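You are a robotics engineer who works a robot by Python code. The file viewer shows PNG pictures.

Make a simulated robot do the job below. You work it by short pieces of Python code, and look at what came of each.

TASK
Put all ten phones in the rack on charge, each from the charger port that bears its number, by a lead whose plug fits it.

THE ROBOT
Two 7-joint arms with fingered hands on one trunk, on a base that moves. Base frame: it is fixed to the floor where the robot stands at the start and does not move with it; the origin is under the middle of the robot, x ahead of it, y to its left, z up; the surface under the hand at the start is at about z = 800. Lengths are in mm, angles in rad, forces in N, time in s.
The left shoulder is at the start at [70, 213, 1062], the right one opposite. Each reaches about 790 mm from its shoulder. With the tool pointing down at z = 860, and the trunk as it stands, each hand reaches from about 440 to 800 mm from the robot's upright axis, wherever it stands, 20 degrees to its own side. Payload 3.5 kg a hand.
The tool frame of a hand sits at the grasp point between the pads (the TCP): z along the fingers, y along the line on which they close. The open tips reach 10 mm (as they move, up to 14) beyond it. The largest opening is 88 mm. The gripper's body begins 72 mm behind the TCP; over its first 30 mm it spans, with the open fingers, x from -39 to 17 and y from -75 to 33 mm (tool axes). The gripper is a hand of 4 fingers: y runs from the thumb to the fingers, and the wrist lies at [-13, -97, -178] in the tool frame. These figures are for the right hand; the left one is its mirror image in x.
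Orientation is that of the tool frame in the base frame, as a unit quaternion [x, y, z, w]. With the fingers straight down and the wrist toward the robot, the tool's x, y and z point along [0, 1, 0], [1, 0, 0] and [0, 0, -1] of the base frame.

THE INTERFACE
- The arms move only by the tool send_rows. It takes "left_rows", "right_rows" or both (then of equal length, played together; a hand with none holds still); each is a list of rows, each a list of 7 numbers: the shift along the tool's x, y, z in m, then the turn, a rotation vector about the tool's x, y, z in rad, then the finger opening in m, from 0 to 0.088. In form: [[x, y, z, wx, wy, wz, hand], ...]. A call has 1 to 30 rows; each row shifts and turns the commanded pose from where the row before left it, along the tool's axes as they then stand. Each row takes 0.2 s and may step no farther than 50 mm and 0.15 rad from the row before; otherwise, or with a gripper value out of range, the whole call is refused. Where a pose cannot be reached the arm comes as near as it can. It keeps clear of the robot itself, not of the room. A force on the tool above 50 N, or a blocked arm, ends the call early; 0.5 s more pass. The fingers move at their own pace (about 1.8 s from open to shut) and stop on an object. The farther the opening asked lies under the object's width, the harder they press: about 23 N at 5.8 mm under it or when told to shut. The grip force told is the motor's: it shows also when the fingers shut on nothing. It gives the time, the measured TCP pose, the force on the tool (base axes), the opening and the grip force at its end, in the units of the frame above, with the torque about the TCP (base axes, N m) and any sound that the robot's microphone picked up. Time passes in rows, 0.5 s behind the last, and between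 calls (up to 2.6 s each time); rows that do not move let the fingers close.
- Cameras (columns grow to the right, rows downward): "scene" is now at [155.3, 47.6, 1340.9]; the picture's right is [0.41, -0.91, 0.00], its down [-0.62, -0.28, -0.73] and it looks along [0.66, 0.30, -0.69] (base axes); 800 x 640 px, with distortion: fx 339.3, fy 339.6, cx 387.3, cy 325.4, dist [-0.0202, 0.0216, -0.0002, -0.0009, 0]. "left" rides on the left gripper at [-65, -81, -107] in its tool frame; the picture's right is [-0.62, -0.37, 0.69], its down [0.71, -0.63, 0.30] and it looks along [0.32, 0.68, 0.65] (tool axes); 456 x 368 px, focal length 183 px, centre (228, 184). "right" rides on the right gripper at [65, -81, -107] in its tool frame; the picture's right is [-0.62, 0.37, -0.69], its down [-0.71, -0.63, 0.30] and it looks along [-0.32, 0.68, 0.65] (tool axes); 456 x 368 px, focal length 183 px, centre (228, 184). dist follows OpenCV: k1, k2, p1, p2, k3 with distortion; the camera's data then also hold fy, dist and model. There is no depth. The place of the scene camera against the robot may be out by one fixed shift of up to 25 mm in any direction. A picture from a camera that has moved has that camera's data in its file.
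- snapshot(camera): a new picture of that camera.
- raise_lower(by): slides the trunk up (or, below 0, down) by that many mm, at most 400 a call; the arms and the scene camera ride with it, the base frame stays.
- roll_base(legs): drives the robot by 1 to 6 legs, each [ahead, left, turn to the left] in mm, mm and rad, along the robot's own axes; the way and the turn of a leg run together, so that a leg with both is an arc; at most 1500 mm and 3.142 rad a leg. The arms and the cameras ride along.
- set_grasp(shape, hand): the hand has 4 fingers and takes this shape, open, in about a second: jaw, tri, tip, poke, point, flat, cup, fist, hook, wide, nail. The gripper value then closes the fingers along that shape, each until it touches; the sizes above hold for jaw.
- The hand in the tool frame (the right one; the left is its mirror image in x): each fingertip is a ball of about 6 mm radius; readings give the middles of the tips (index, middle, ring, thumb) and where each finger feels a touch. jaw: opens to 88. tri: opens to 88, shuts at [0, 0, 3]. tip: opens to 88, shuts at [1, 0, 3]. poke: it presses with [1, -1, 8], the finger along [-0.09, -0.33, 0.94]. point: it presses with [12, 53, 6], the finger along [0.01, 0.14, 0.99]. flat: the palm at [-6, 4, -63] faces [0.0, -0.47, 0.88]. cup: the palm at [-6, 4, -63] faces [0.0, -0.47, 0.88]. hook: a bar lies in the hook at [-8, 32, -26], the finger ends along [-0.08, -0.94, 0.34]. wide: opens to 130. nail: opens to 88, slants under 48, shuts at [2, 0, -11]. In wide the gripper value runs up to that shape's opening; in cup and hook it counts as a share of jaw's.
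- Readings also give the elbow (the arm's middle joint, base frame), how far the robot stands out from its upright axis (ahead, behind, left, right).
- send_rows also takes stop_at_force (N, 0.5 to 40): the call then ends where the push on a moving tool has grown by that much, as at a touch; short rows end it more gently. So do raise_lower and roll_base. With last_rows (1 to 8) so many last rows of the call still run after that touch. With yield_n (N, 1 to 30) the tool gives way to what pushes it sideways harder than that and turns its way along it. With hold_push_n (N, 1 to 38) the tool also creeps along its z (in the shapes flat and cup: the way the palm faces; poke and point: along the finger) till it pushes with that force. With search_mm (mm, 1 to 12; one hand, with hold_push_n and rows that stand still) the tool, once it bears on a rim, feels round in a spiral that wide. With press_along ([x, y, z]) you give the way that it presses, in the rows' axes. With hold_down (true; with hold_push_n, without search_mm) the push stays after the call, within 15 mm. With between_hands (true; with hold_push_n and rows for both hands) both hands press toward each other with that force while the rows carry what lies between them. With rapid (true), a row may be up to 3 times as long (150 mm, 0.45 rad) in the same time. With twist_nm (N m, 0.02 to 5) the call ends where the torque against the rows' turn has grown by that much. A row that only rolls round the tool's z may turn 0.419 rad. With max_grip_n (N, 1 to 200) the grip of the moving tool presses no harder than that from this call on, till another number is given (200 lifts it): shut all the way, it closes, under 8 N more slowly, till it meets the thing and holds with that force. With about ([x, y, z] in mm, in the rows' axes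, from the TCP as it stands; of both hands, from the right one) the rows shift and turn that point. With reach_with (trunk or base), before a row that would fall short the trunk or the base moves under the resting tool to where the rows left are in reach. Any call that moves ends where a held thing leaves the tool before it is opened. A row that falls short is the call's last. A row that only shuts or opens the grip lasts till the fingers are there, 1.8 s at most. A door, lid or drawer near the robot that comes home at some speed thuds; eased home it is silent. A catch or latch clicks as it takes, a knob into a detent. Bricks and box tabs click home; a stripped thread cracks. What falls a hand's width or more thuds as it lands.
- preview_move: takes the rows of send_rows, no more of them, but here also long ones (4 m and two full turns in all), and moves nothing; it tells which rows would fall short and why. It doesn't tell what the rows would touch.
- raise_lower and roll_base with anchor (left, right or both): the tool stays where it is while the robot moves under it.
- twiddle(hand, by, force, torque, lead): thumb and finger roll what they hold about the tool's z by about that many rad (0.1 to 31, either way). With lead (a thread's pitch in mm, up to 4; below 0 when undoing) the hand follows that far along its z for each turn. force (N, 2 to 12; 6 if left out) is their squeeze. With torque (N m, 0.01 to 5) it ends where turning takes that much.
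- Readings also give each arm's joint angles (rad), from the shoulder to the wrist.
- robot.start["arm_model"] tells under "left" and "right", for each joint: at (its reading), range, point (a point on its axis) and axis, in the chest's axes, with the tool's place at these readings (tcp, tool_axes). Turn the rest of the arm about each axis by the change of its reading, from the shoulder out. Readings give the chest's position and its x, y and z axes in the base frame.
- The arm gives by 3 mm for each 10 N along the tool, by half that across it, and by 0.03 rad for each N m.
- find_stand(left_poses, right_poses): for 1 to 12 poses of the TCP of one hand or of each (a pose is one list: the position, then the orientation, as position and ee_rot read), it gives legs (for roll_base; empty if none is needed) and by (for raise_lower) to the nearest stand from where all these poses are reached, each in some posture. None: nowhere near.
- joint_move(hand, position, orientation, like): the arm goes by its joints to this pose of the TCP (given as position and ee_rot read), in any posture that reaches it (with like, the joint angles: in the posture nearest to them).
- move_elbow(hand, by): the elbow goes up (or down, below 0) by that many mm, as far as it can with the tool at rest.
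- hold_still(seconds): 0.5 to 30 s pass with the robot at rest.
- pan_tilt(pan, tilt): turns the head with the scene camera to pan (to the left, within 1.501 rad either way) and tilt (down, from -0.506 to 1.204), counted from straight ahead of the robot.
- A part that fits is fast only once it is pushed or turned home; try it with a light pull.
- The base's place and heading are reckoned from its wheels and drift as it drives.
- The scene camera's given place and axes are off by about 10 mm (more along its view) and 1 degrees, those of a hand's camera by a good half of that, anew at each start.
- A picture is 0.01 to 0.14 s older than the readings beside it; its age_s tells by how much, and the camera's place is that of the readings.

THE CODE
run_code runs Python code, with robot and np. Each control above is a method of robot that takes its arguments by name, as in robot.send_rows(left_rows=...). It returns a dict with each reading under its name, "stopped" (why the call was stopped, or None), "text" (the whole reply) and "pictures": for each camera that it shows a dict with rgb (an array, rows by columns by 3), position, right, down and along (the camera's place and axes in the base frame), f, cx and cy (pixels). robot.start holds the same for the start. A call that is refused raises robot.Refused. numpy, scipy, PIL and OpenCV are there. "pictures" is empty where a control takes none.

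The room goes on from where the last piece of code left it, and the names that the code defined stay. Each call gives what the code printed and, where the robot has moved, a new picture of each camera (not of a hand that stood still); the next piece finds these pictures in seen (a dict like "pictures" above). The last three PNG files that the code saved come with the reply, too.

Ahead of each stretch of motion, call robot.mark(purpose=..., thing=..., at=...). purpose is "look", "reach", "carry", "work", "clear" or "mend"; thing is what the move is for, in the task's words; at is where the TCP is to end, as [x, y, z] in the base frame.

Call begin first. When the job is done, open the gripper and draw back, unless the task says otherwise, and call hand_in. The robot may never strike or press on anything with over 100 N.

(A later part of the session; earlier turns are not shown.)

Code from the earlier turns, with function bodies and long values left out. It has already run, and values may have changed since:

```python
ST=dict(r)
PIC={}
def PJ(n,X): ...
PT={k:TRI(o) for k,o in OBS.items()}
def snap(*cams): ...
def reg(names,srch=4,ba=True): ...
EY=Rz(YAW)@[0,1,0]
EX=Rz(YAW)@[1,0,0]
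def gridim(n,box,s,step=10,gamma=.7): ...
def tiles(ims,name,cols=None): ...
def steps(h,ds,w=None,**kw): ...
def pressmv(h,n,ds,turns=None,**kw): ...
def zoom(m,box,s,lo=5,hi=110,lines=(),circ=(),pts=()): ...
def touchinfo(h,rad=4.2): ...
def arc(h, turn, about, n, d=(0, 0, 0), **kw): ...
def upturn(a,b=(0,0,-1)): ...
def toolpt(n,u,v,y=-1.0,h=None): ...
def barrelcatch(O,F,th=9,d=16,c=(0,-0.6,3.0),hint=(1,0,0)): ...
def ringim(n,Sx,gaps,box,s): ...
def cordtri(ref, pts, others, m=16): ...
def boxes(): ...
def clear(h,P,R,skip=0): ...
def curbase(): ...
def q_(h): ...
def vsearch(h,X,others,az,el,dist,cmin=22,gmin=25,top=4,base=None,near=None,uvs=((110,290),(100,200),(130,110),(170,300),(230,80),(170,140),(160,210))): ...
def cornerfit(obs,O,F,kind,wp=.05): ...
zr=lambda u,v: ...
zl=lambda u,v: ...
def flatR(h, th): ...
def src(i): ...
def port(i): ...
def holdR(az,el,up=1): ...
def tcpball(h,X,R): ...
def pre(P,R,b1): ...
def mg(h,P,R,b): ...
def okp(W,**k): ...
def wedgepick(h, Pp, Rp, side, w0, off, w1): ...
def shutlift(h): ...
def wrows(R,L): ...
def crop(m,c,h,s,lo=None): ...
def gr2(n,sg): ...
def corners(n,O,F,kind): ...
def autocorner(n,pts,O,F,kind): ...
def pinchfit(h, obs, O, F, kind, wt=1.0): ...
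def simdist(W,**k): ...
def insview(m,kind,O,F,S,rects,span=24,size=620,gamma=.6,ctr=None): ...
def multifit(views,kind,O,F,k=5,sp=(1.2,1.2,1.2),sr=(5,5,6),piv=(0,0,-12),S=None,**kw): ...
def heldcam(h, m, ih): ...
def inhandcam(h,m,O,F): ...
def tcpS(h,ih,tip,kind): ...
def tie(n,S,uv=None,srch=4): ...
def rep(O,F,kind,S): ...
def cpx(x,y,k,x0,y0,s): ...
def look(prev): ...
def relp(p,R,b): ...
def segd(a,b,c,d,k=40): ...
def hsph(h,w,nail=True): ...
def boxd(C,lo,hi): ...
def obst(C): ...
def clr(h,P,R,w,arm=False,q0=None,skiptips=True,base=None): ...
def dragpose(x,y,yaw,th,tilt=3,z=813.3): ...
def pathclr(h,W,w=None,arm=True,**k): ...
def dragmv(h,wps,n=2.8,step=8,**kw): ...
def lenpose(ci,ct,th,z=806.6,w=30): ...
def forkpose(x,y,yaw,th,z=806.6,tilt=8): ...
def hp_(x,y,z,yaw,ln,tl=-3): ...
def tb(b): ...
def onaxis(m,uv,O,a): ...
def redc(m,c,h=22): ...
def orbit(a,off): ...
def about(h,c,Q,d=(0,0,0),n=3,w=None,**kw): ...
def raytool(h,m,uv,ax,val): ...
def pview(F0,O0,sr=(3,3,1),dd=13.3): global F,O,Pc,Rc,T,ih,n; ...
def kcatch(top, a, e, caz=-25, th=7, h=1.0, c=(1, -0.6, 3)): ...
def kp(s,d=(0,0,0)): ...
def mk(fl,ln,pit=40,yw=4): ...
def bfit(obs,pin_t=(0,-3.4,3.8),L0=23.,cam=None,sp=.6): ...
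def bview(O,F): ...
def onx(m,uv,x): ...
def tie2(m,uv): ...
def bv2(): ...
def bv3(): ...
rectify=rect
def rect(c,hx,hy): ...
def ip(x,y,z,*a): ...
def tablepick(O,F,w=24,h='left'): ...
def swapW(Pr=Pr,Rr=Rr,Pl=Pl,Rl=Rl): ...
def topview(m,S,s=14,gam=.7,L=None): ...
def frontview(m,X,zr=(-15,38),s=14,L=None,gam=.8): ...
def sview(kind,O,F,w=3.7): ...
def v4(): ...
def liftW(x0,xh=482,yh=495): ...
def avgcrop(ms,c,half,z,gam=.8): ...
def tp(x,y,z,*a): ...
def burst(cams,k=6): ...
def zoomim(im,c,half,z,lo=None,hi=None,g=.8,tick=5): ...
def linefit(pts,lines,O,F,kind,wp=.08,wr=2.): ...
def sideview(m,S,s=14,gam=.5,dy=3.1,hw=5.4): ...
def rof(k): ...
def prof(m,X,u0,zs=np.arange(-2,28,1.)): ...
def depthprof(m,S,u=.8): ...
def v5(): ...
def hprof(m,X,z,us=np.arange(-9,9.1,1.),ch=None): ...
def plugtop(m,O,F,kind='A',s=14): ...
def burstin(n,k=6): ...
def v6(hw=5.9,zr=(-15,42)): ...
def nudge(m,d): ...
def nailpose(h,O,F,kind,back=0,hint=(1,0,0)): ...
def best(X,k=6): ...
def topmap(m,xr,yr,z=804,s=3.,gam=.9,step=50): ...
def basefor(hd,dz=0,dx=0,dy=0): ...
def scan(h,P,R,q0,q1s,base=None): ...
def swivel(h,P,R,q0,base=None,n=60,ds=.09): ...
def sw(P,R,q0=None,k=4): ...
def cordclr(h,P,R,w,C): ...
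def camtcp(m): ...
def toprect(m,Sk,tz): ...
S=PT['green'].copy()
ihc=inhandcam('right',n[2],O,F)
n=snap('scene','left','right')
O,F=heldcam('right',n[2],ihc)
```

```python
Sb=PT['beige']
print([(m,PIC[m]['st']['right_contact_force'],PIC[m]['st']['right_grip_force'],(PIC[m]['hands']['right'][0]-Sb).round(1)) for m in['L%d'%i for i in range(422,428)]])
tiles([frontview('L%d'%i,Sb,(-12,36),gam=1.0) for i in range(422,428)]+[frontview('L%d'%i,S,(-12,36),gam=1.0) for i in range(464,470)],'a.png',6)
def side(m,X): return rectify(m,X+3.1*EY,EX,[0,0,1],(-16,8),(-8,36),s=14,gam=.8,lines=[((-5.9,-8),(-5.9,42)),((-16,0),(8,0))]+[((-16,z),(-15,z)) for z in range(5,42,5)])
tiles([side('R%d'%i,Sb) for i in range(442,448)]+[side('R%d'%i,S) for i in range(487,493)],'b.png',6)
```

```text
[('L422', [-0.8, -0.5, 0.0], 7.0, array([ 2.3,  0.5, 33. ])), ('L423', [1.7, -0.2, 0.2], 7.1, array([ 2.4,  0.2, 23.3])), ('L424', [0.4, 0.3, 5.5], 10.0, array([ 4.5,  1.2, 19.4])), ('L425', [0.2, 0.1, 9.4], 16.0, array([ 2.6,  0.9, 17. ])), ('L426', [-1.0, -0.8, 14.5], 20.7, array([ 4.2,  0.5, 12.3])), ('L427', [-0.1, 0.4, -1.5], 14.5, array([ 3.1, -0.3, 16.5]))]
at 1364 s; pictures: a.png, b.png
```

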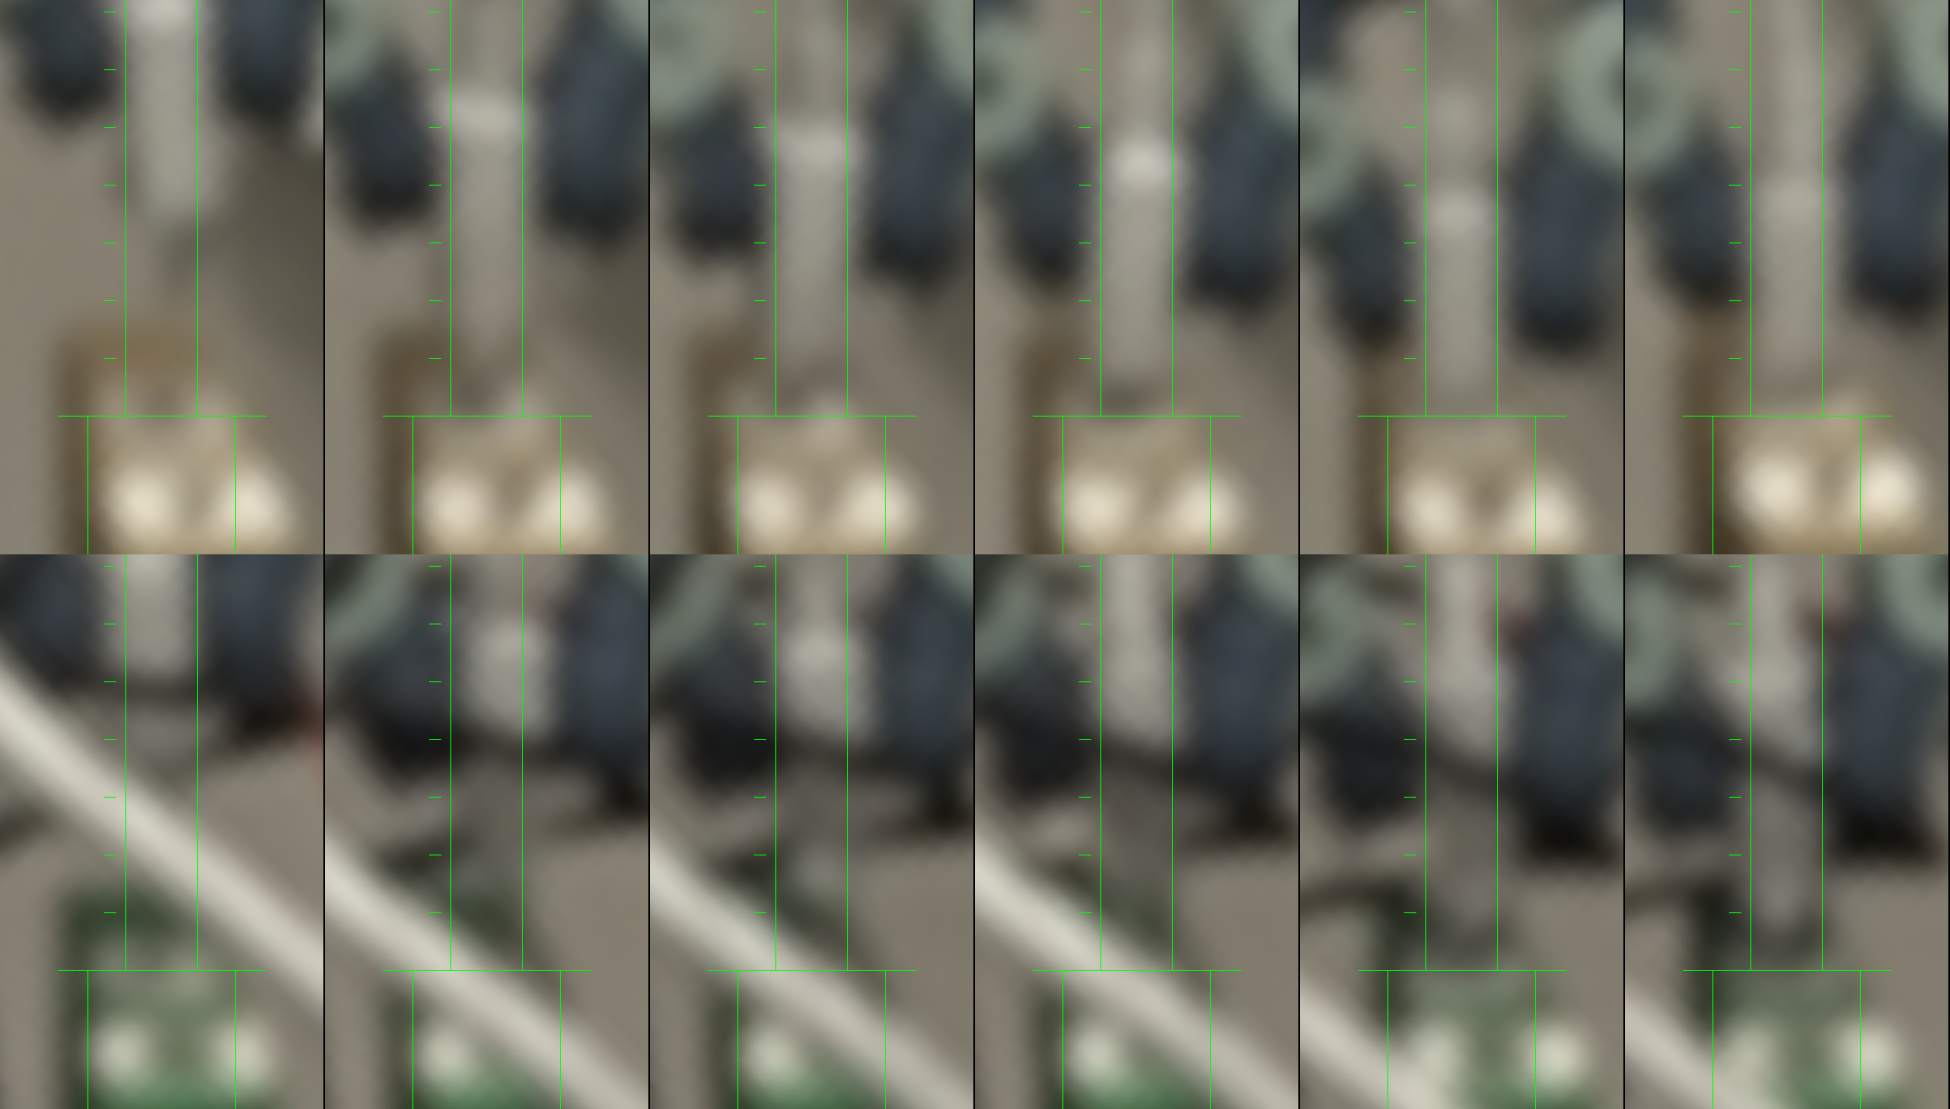

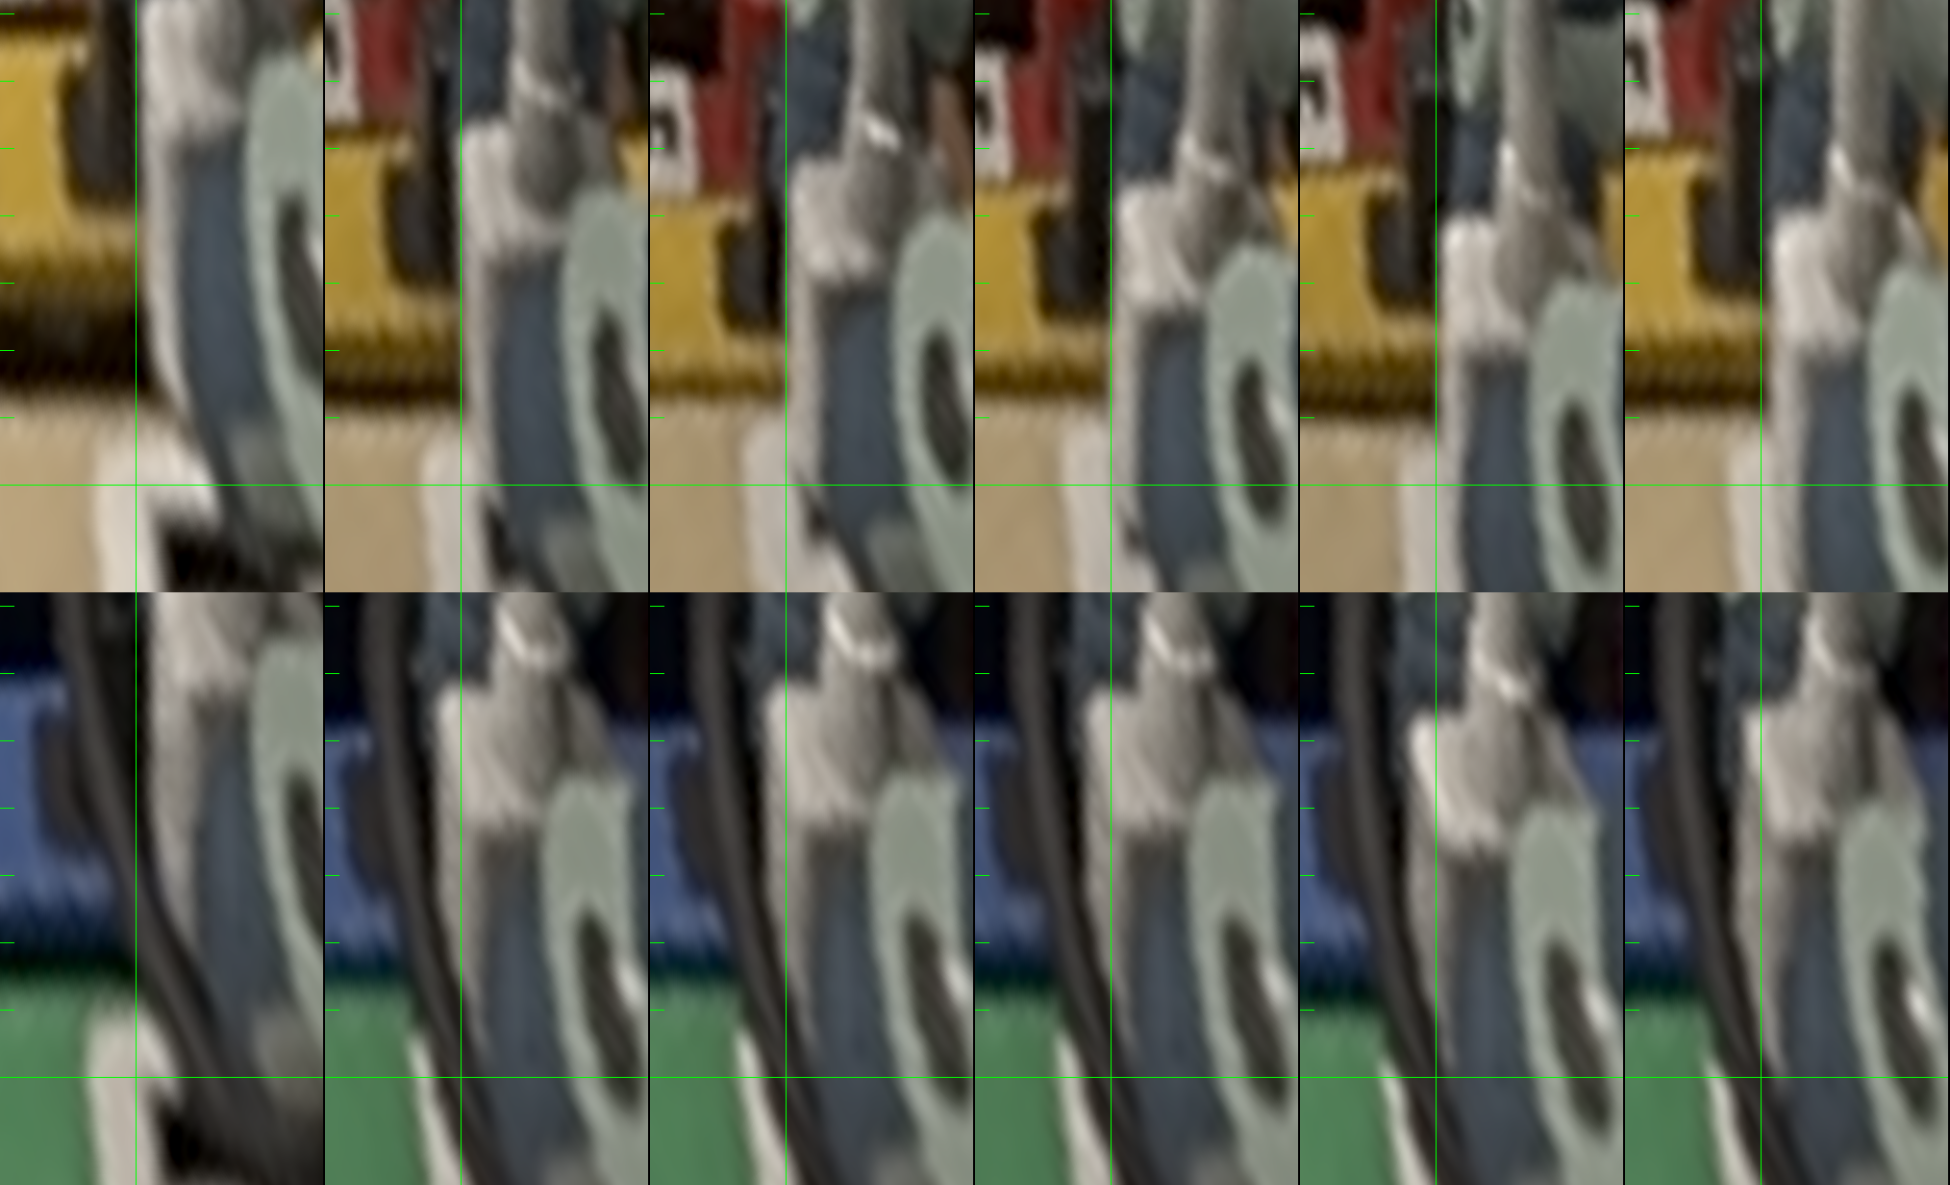

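```python
r=steps('right',[[0,0,3.0],[0,-.2,3.0],[1.2,-.4,.5],[0,0,0],[0,0,0]],max_grip_n=7)
n=snap('scene','left','right');reg(n);burstin(n);print(ST['right_fingertips'])
O,F=heldcam('right',n[2],ihc);rep(O,F,'C',S)
def cmp7(): tiles([frontview(n[1],S,(-12,36),gam=1.0),frontview('L423',Sb,(-12,36),gam=1.0),frontview(n[0],S,(-12,36),gam=1.1),side(n[2],S),side('R443',Sb),topview(n[2],S,9.5,gam=.9)],'a.png',6)
cmp7();tiles([gridim(n[0],(420,305,436,329),34,2,gamma=.9),gridim(n[2],(188,206,230,244),19,5,gamma=.7)],'b.png',3);print(corners(n[2],O,F,'C'),corners(n[0],O,F,'C'))
```

```text
right [687.1 528.8 993.2] F [-1.0, -0.3, 0.4] w 1.7 g 7.7 t 1365.0  ['right_mean force: [-0.12, -0.17, -0.02]', 'right_touch: [[1.5, 4.0, 3.1], -, -, [0.6, -3.5, 3.5]]']
   moved [1.04 0.78 4.16]
snap ['S422', 'L470', 'R493']
{'S422': (12, array([-0.1,  0. , -0. , -0. , -0.6,  0.2])), 'L470': (5, array([ 0.2,  0.3, -0.4, -0.3,  0.5,  0.3])), 'R493': (4, array([-0.3,  0.4, -0.6, -0.6, -0.7, -0.2]))}
[[0.2, 6.8, 3.7], [-7.3, -2.2, -49.5], [-20.6, -3.0, -55.8], [0.4, -7.5, 2.0]]
tip [-0.81  0.37  1.69] tilt [-0.2 -0.2] yaw -1.4
{(1, 1, 1): [227.3, 225.9], (1, 1, 0): [216.1, 233.7], (1, -1, 1): [230.2, 219.6], (1, -1, 0): [219.0, 227.8], (-1, 1, 1): [214.7, 217.0], (-1, 1, 0): [204.6, 225.8], (-1, -1, 1): [218.0, 211.0], (-1, -1, 0): [207.9, 220.1]} {(1, 1, 1): [430.8, 310.5], (1, 1, 0): [430.0, 316.7], (1, -1, 1): [428.0, 309.6], (1, -1, 0): [427.3, 315.8], (-1, 1, 1): [428.9, 314.4], (-1, 1, 0): [428.1, 320.5], (-1, -1, 1): [426.1, 313.5], (-1, -1, 0): [425.4, 319.6]}
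at 1365 s; pictures: scene, right, a.png, b.png
```

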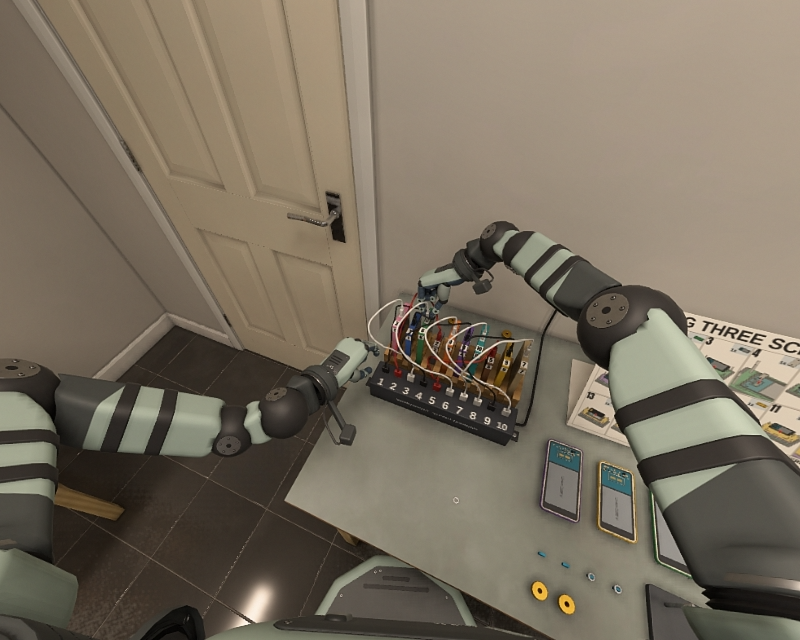

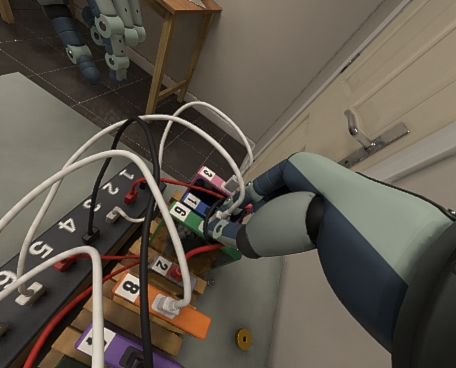

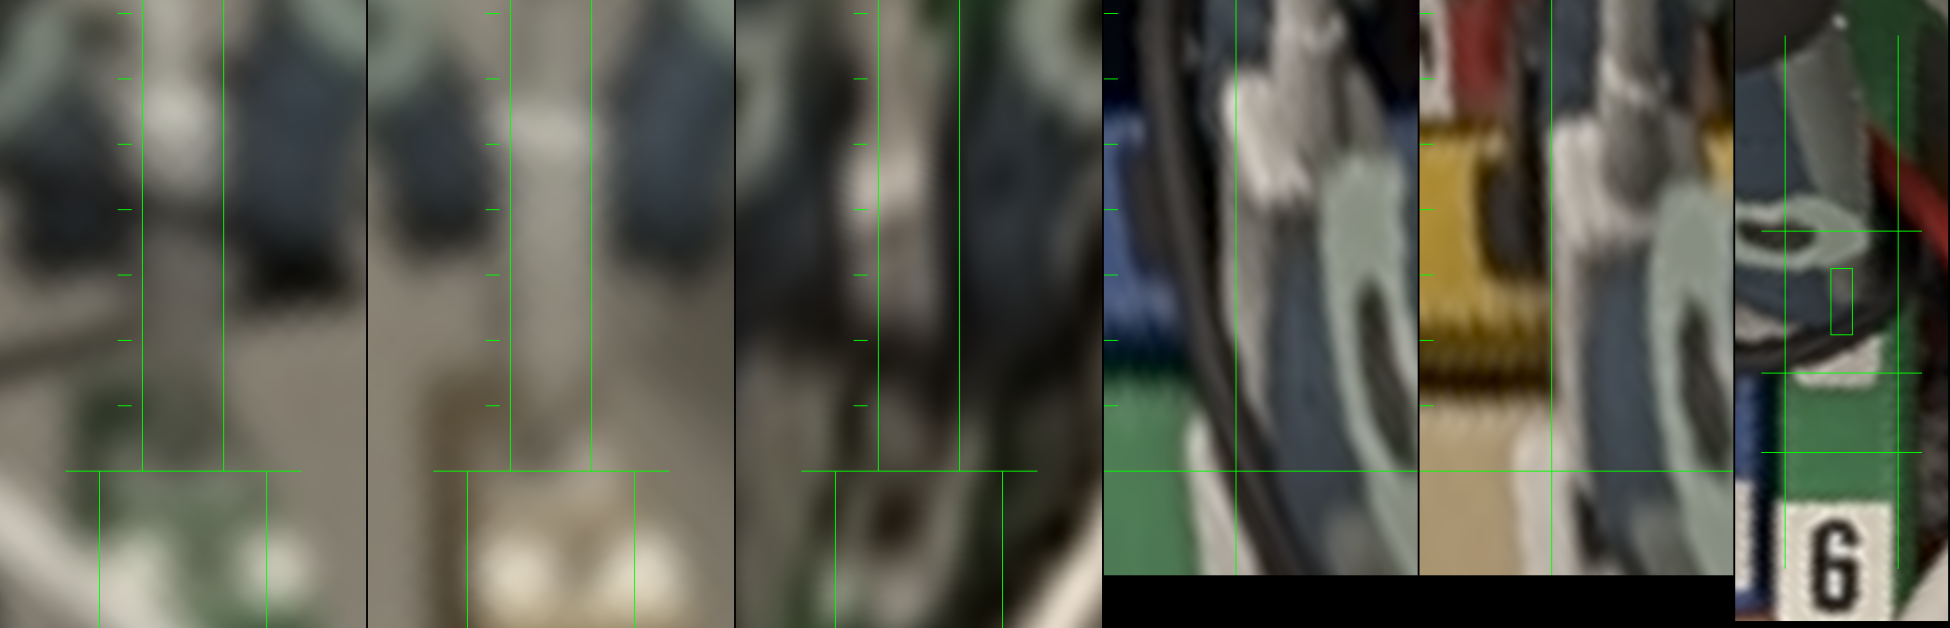

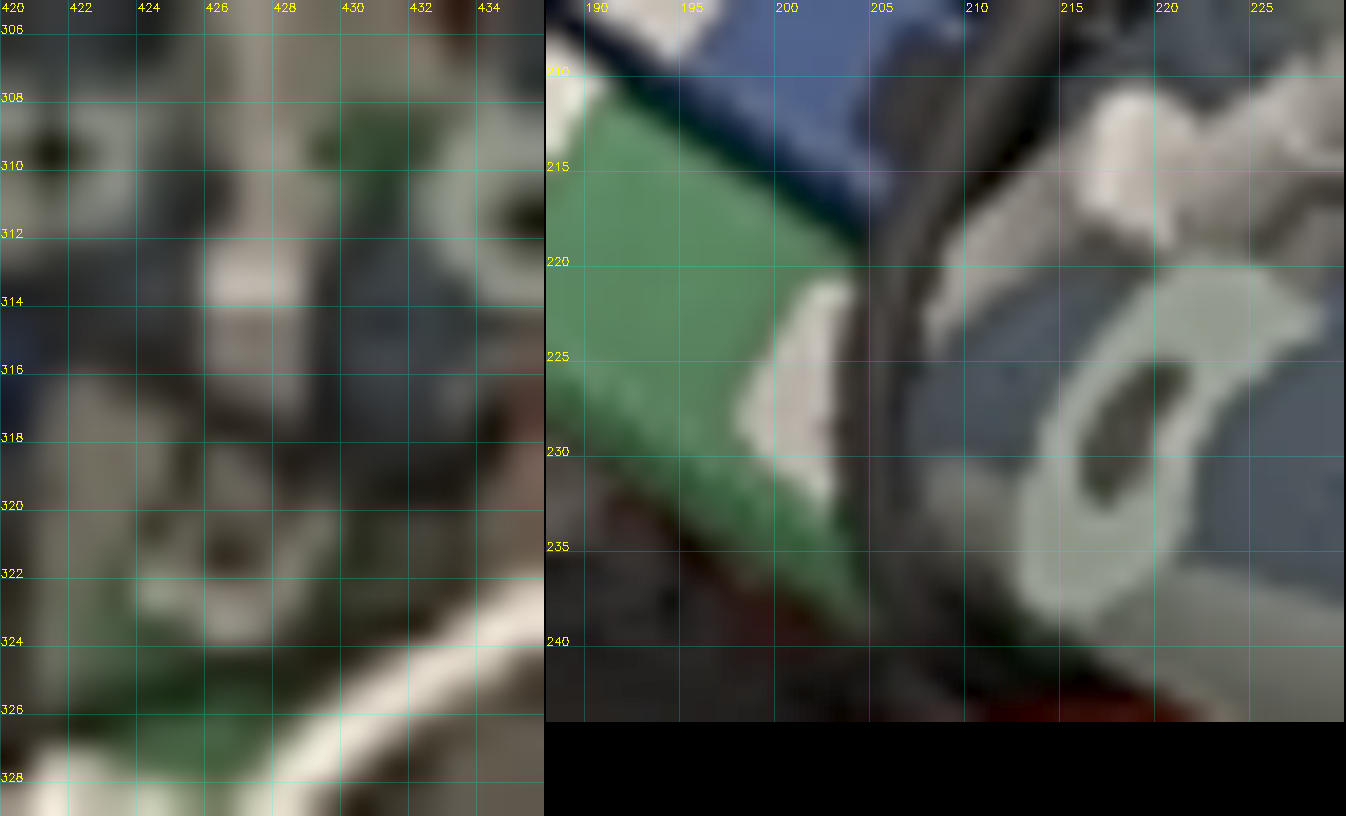

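```python
def tv(m,X): return rectify(m,X,-EY,EX,(-8,8),(-20,12),s=24,gam=.9,lines=[((-8,x),(-7,x)) for x in range(-20,12,2)]+[((0,-20),(0,12)),((-8,0),(8,0))])
print(best(S+[0,0,0],8))
tiles([tv('R442',Sb),tv('R443',Sb),tv('R487',S),tv(n[2],S),tv(best(S,1)[0][1],S)],'a.png',5)
```

```text
[(np.float64(0.74), 'R210'), (np.float64(0.75), 'R211'), (np.float64(0.76), 'R145'), (np.float64(0.76), 'R146'), (np.float64(0.76), 'R208'), (np.float64(0.77), 'R138'), (np.float64(0.77), 'R207'), (np.float64(0.77), 'R209')]
at 1365 s; pictures: a.png
```

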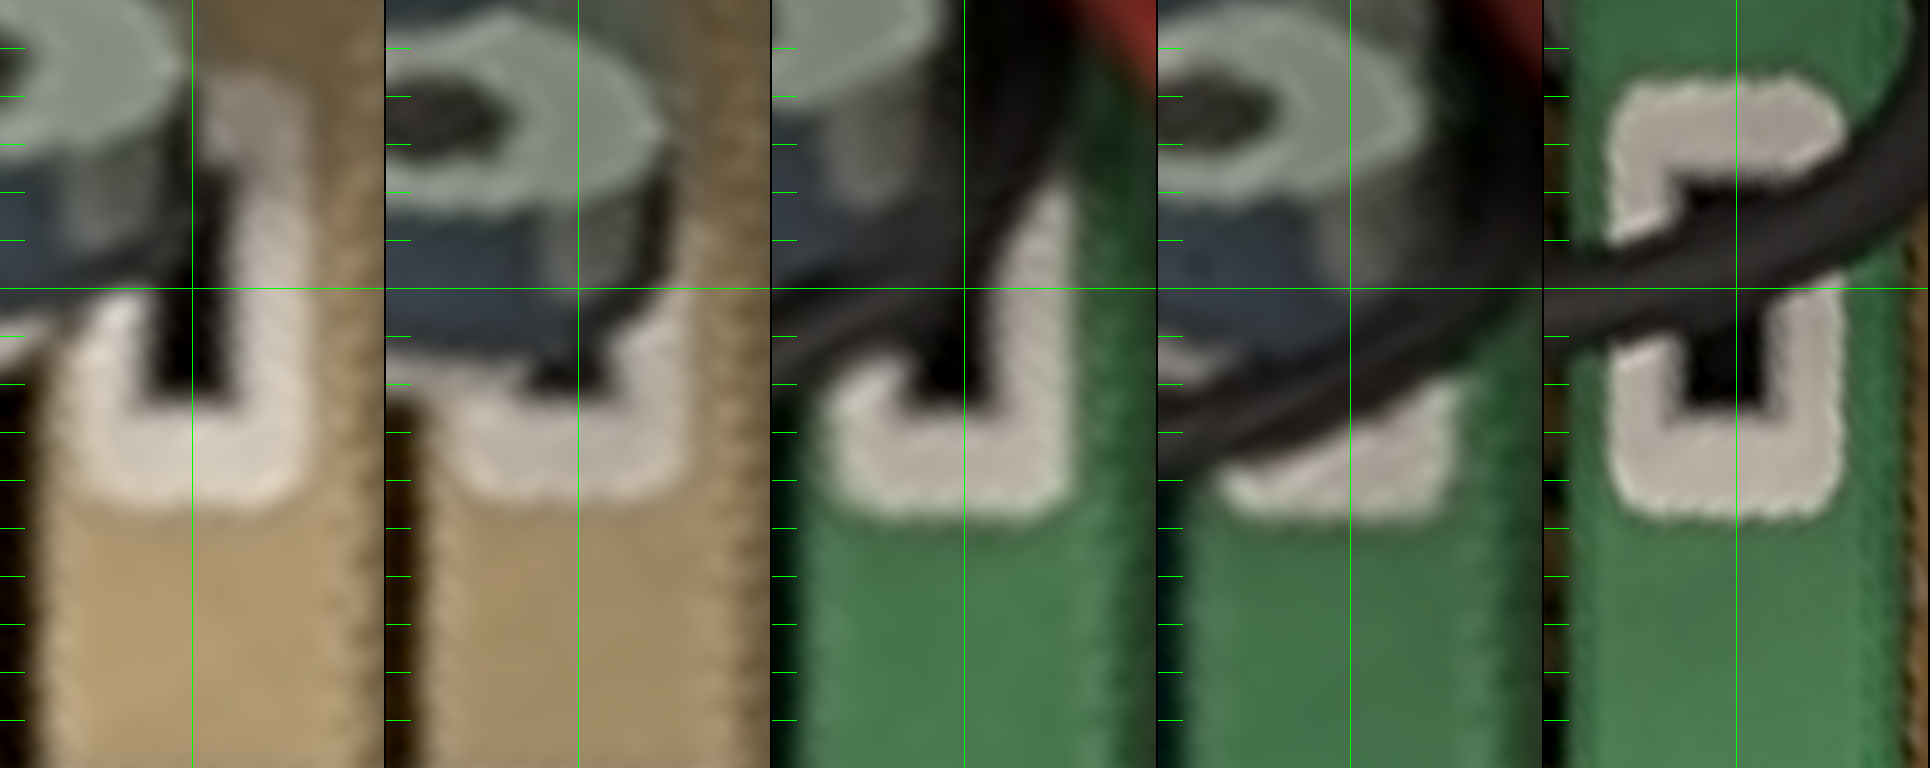

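```python
r=steps('right',[[.7,0,-.7]]+[[.05,0,-1.0]]*5,stop_at_force=2.5)
n=snap('scene','left','right');reg(n);burstin(n);print(ST['right_fingertips'])
O,F=heldcam('right',n[2],ihc);rep(O,F,'C',S)
cmp7();tiles([gridim(n[0],(420,305,436,329),34,2,gamma=.9),gridim(n[2],(188,206,230,244),19,5,gamma=.7)],'b.png',3)
```

```text
right [689.3 528.5 990.4] F [-0.3, 0.5, 1.4] w 0.0 g 6.9 t 1366.7 stopped in row 6 (right hand): the force on the tool changed by as muc ['right_touch: [[1.5, 3.4, 3.9], -, -, [-0.7, -2.9, 3.9]]']
   moved [ 2.08 -0.4  -2.96]
snap ['S423', 'L471', 'R494']
{'S423': (12, array([-0.1,  0. ,  0. ,  0.1, -0.6,  0.2])), 'L471': (5, array([ 0.3,  0.4, -0.3, -0.4,  0.5,  0.3])), 'R494': (3, array([-0.9, -0. , -0.8, -0. , -1.5,  0.1]))}
[[0.2, 6.8, 3.7], [-7.3, -2.2, -49.5], [-20.6, -3.0, -55.8], [-0.3, -6.7, 2.5]]
tip [ 0.54  0.25 -1.48] tilt [-0.2 -0.2] yaw -1.4
at 1367 s; pictures: scene, a.png, b.png
```

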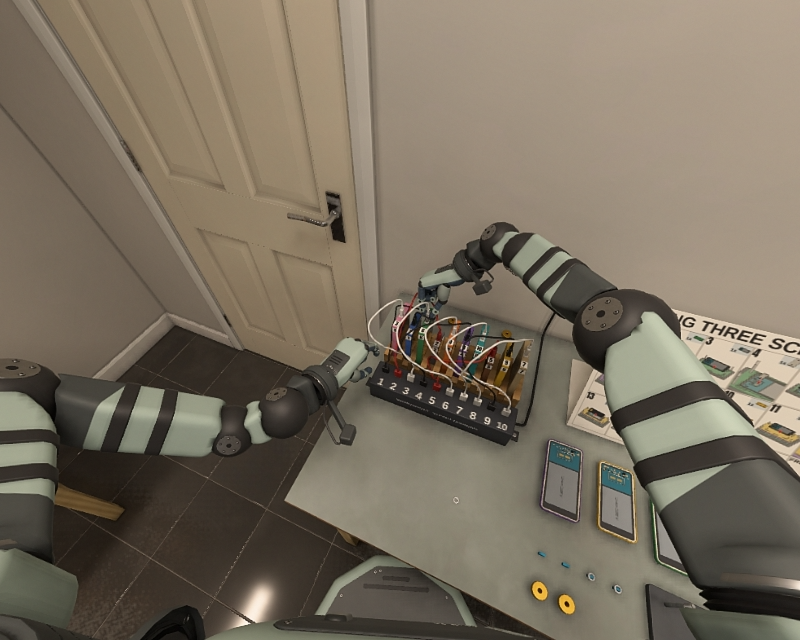

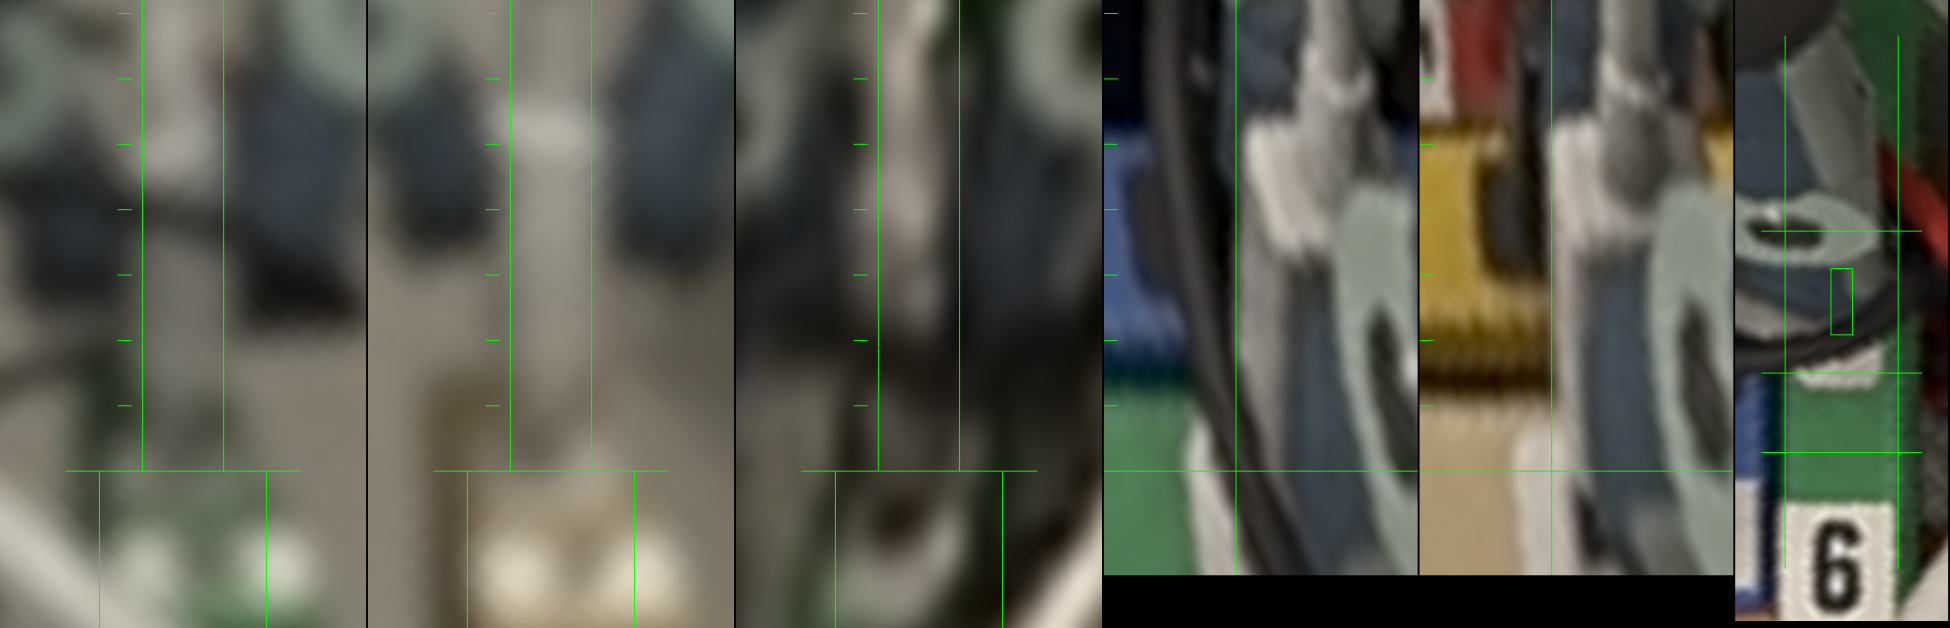

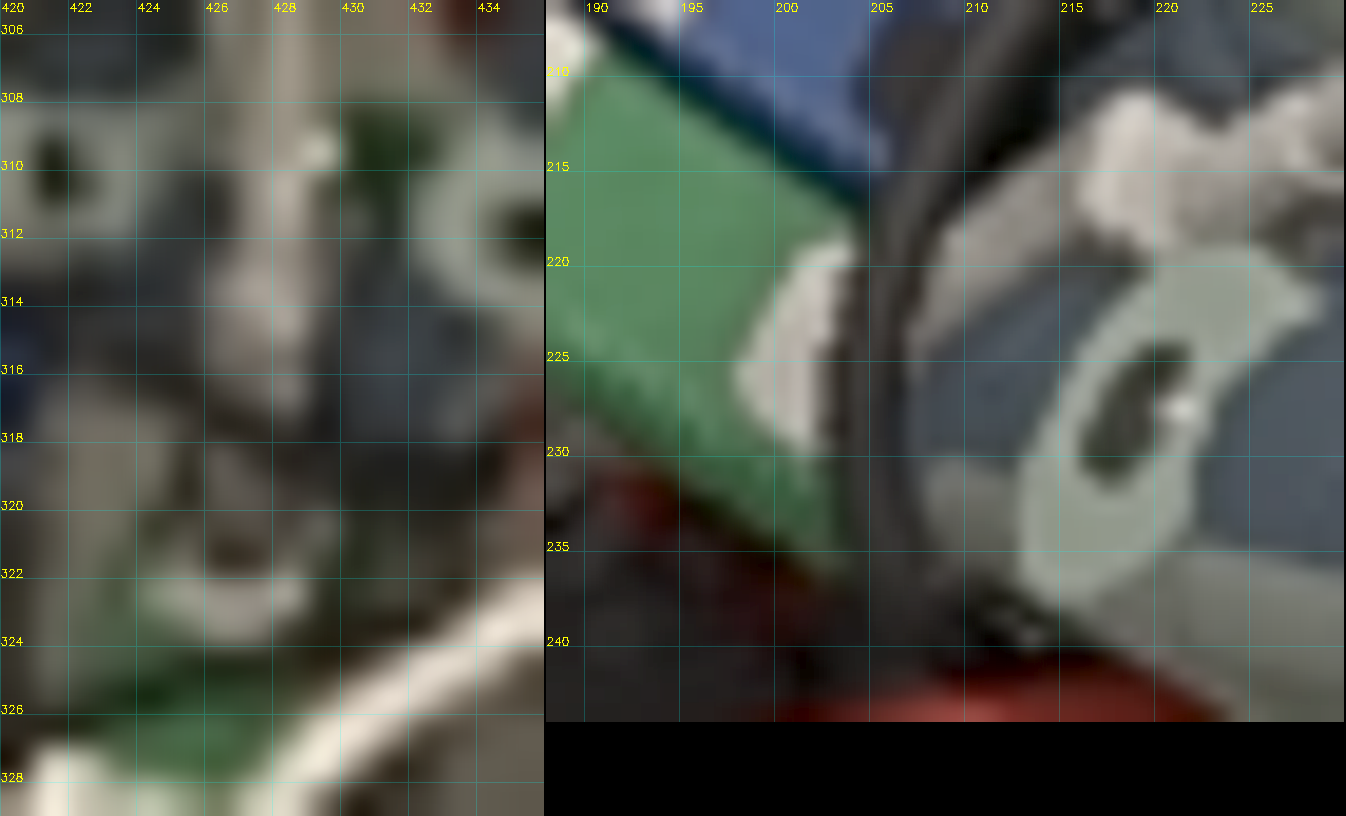

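```python
r=steps('right',[[0,0,2.2],[-1.1,0,0],[0,0,0],[0,0,0]])
n=snap('scene','left','right');reg(n);burstin(n);print(ST['right_fingertips'])
O,F=heldcam('right',n[2],ihc);rep(O,F,'C',S)
cmp7()
```

```text
right [687.  527.9 994. ] F [0.4, -0.1, 0.4] w 0.0 g 7.1 t 1367.6  ['right_mean force: [0.23, 0.07, -0.17]', 'right_touch: [[1.3, 3.8, 3.6], -, -, [-0.4, -3.2, 2.3]]']
   moved [-2.39 -0.92  3.89]
snap ['S424', 'L472', 'R495']
{'S424': (12, array([-0.1, -0. , -0. ,  0. , -0.5,  0.2])), 'L472': (5, array([ 0.3,  0.2, -0.4, -0.3,  0.6,  0.2])), 'R495': (4, array([ 0.1,  0.4,  0.1, -0.4,  0.2, -0.3]))}
[[0.2, 6.8, 3.7], [-7.3, -2.2, -49.5], [-20.6, -3.0, -55.8], [-0.3, -6.7, 2.5]]
tip [-1.05  0.16  1.83] tilt [-0.2 -0.2] yaw -1.4
at 1368 s; pictures: scene, a.png
```

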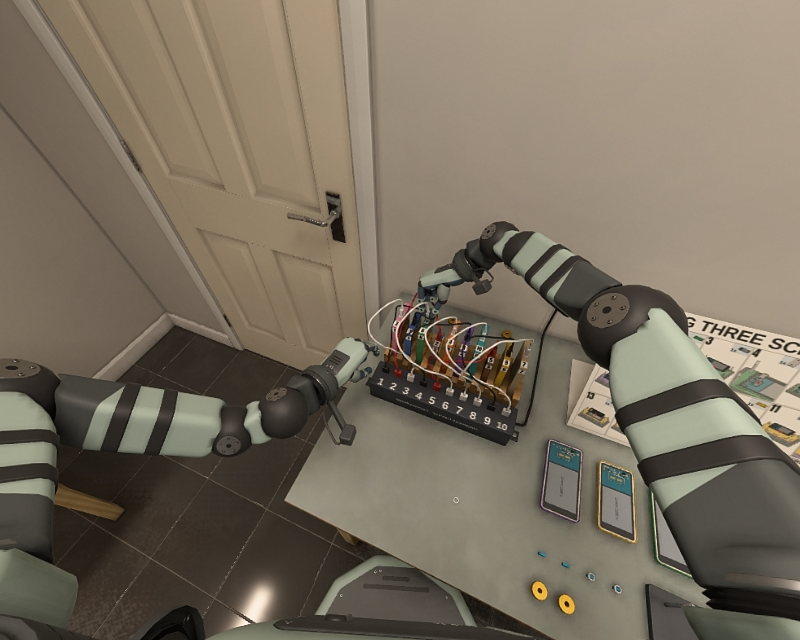

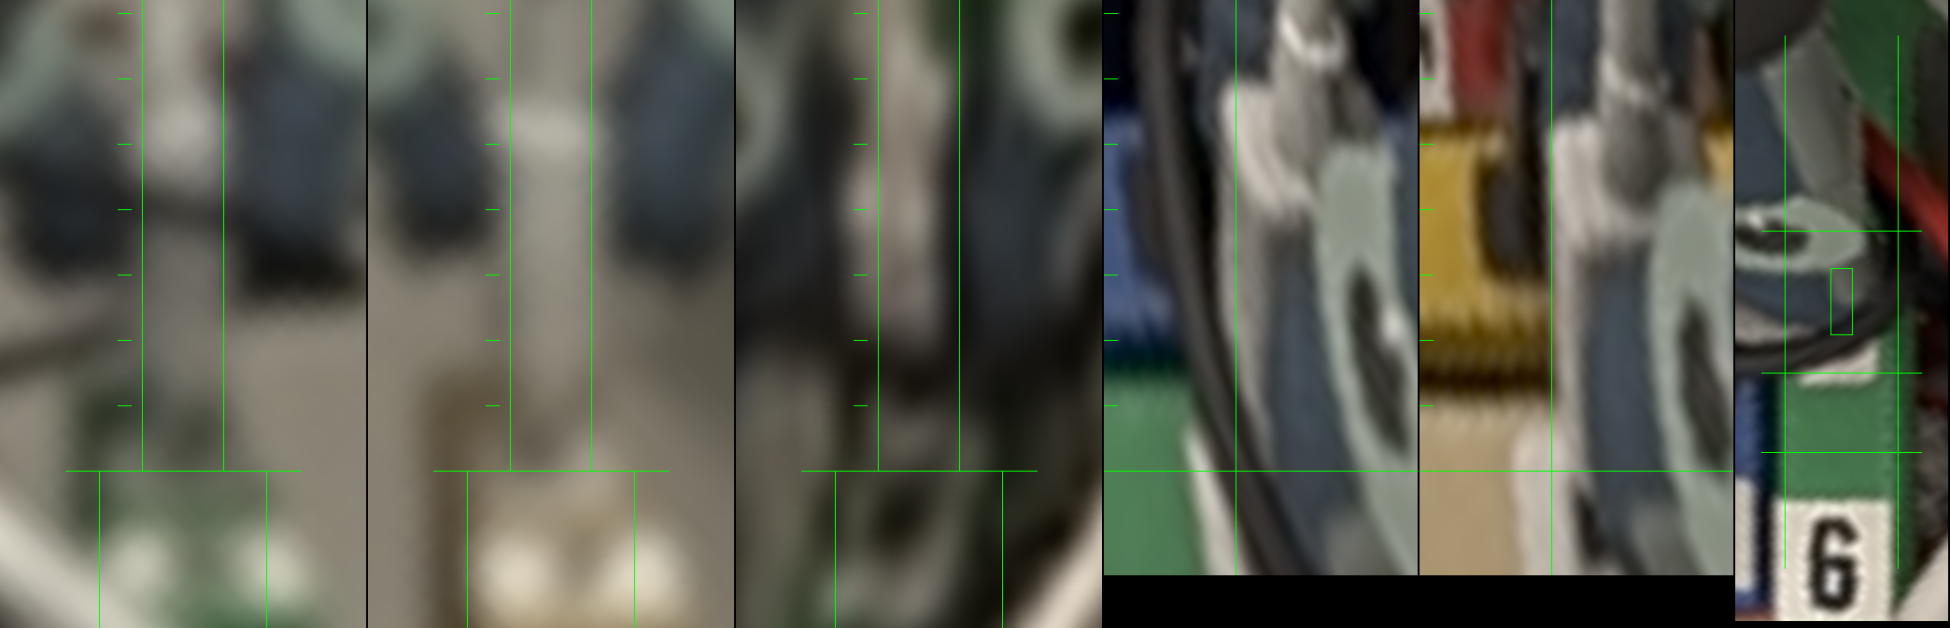

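```python
r=steps('right',[[.4,.1,-.8]]+[[0,0,-1.0]]*6,stop_at_force=2.5)
n=snap('scene','left','right');reg(n);burstin(n);print(ST['right_fingertips'])
O,F=heldcam('right',n[2],ihc);rep(O,F,'C',S)
cmp7()
```

```text
right [686.7 526.8 991.4] F [0.2, -1.3, 0.4] w 0.0 g 6.9 t 1369.0 stopped in row 4 (right hand): the force on the tool changed by as muc ['right_touch: [[0.7, 4.6, 4.4], -, -, [0.0, -3.2, 3.1]]']
   moved [ 0.28 -1.15 -2.33]
snap ['S425', 'L473', 'R496']
{'S425': (12, array([-0.1,  0. ,  0. ,  0.1, -0.6,  0.2])), 'L473': (5, array([ 0.3,  0.3, -0.4, -0.4,  0.5,  0.2])), 'R496': (4, array([ 0.3, -0.1,  0.3,  0.1,  0.5, -0. ]))}
[[0.2, 6.8, 3.7], [-7.3, -2.2, -49.5], [-20.6, -3.0, -55.8], [-0.3, -6.7, 2.5]]
tip [-1.23  0.21 -0.55] tilt [-0.1 -0.2] yaw -1.4
at 1369 s; pictures: scene, a.png
```

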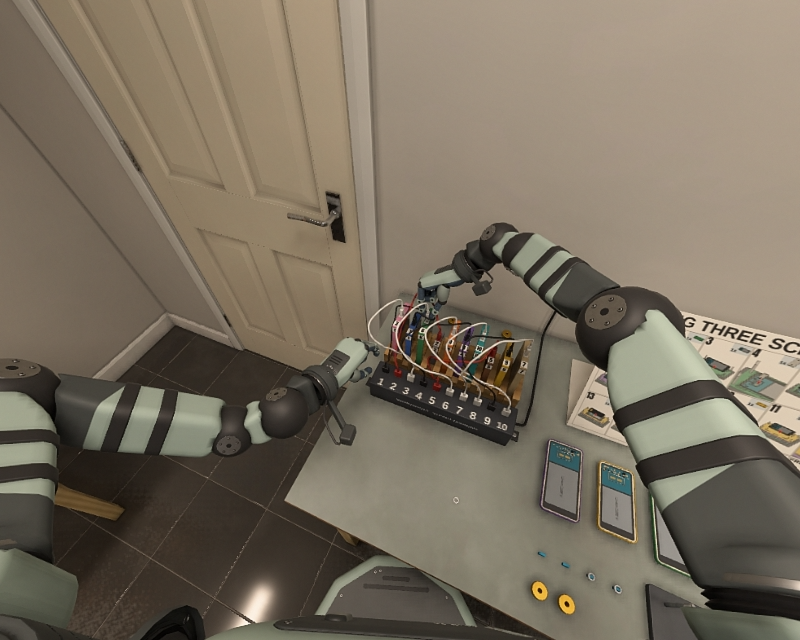

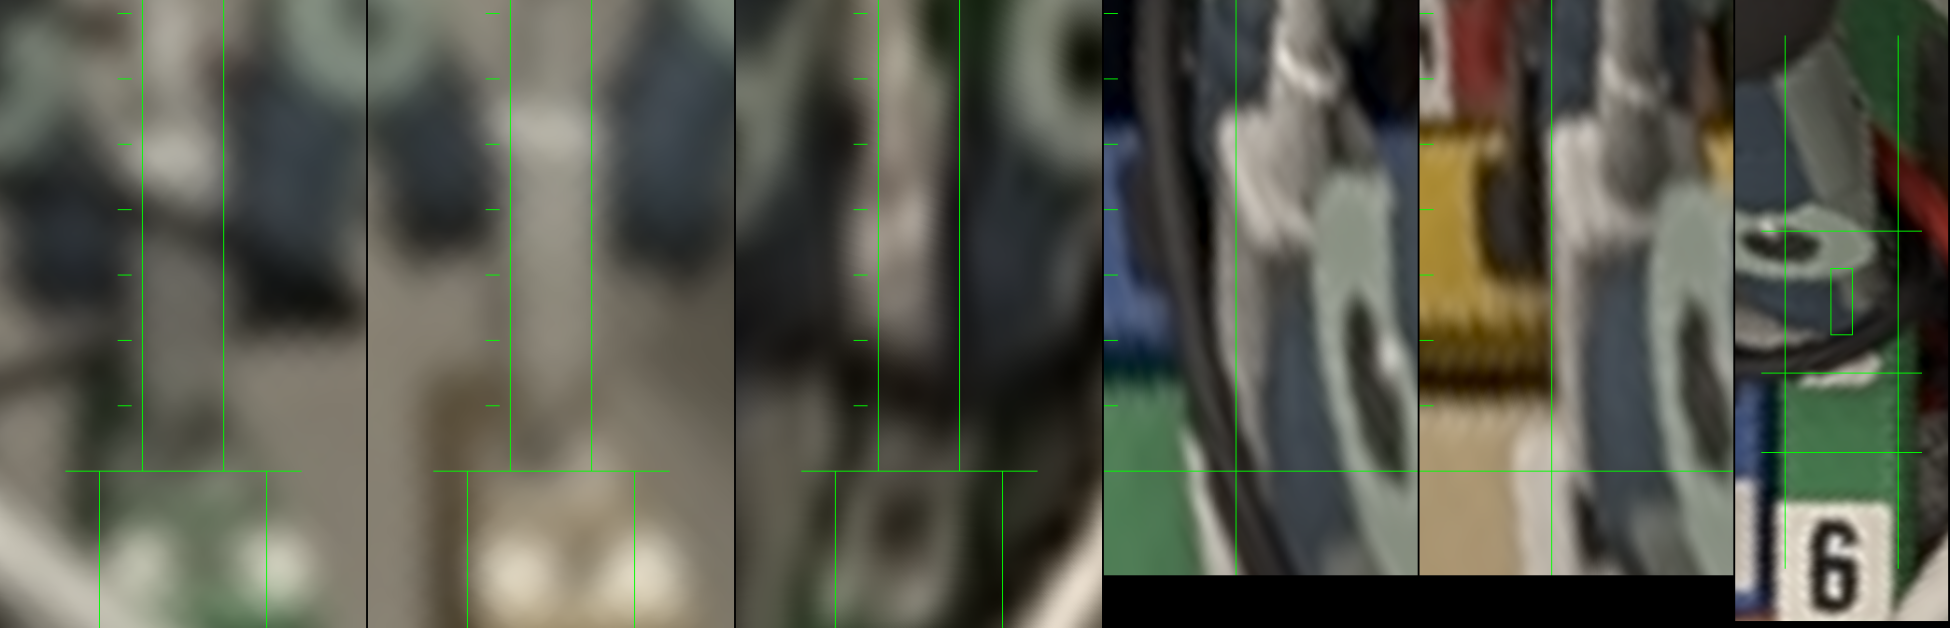

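```python
r=pressmv('right',5,[[.25,0,0]]*3+[[0,0,0]]*4,max_grip_n=9)
n=snap('scene','left','right');reg(n);burstin(n);print(ST['right_fingertips'])
O,F=heldcam('right',n[2],ihc);rep(O,F,'C',S)
def cmp7(a='L424',b_='R444'): tiles([frontview(n[1],S,(-12,36),gam=1.0),frontview(a,Sb,(-12,36),gam=1.0),frontview(n[0],S,(-12,36),gam=1.1),side(n[2],S),side(b_,Sb),topview(n[2],S,9.5,gam=.9)],'a.png',6)
cmp7()
```

```text
right [688.5 527.9 989.8] F [0.7, -0.6, 3.9] w 0.0 g 8.6 t 1370.6  ['right_mean force: [0.84, -0.53, 4.72]', 'right_touch: [[4.4, 2.3, 3.7], -, -, [1.0, -2.3, 3.5]]']
   moved [ 2.15  0.47 -1.29]
snap ['S426', 'L474', 'R497']
{'S426': (13, array([-0.1, -0. ,  0. , -0. , -0.5,  0.3])), 'L474': (5, array([ 0.4,  0.2, -0.5, -0.3,  0.7,  0.2])), 'R497': (4, array([ 0.2,  0.2, -0.2, -0.1,  0.1, -0.3]))}
[[5.3, 6.0, 3.6], [-7.3, -2.2, -49.5], [-20.6, -3.0, -55.8], [-0.3, -6.7, 2.5]]
tip [ 0.79  0.33 -2.08] tilt [-0.  -0.1] yaw -1.6
at 1371 s; pictures: scene, a.png
```

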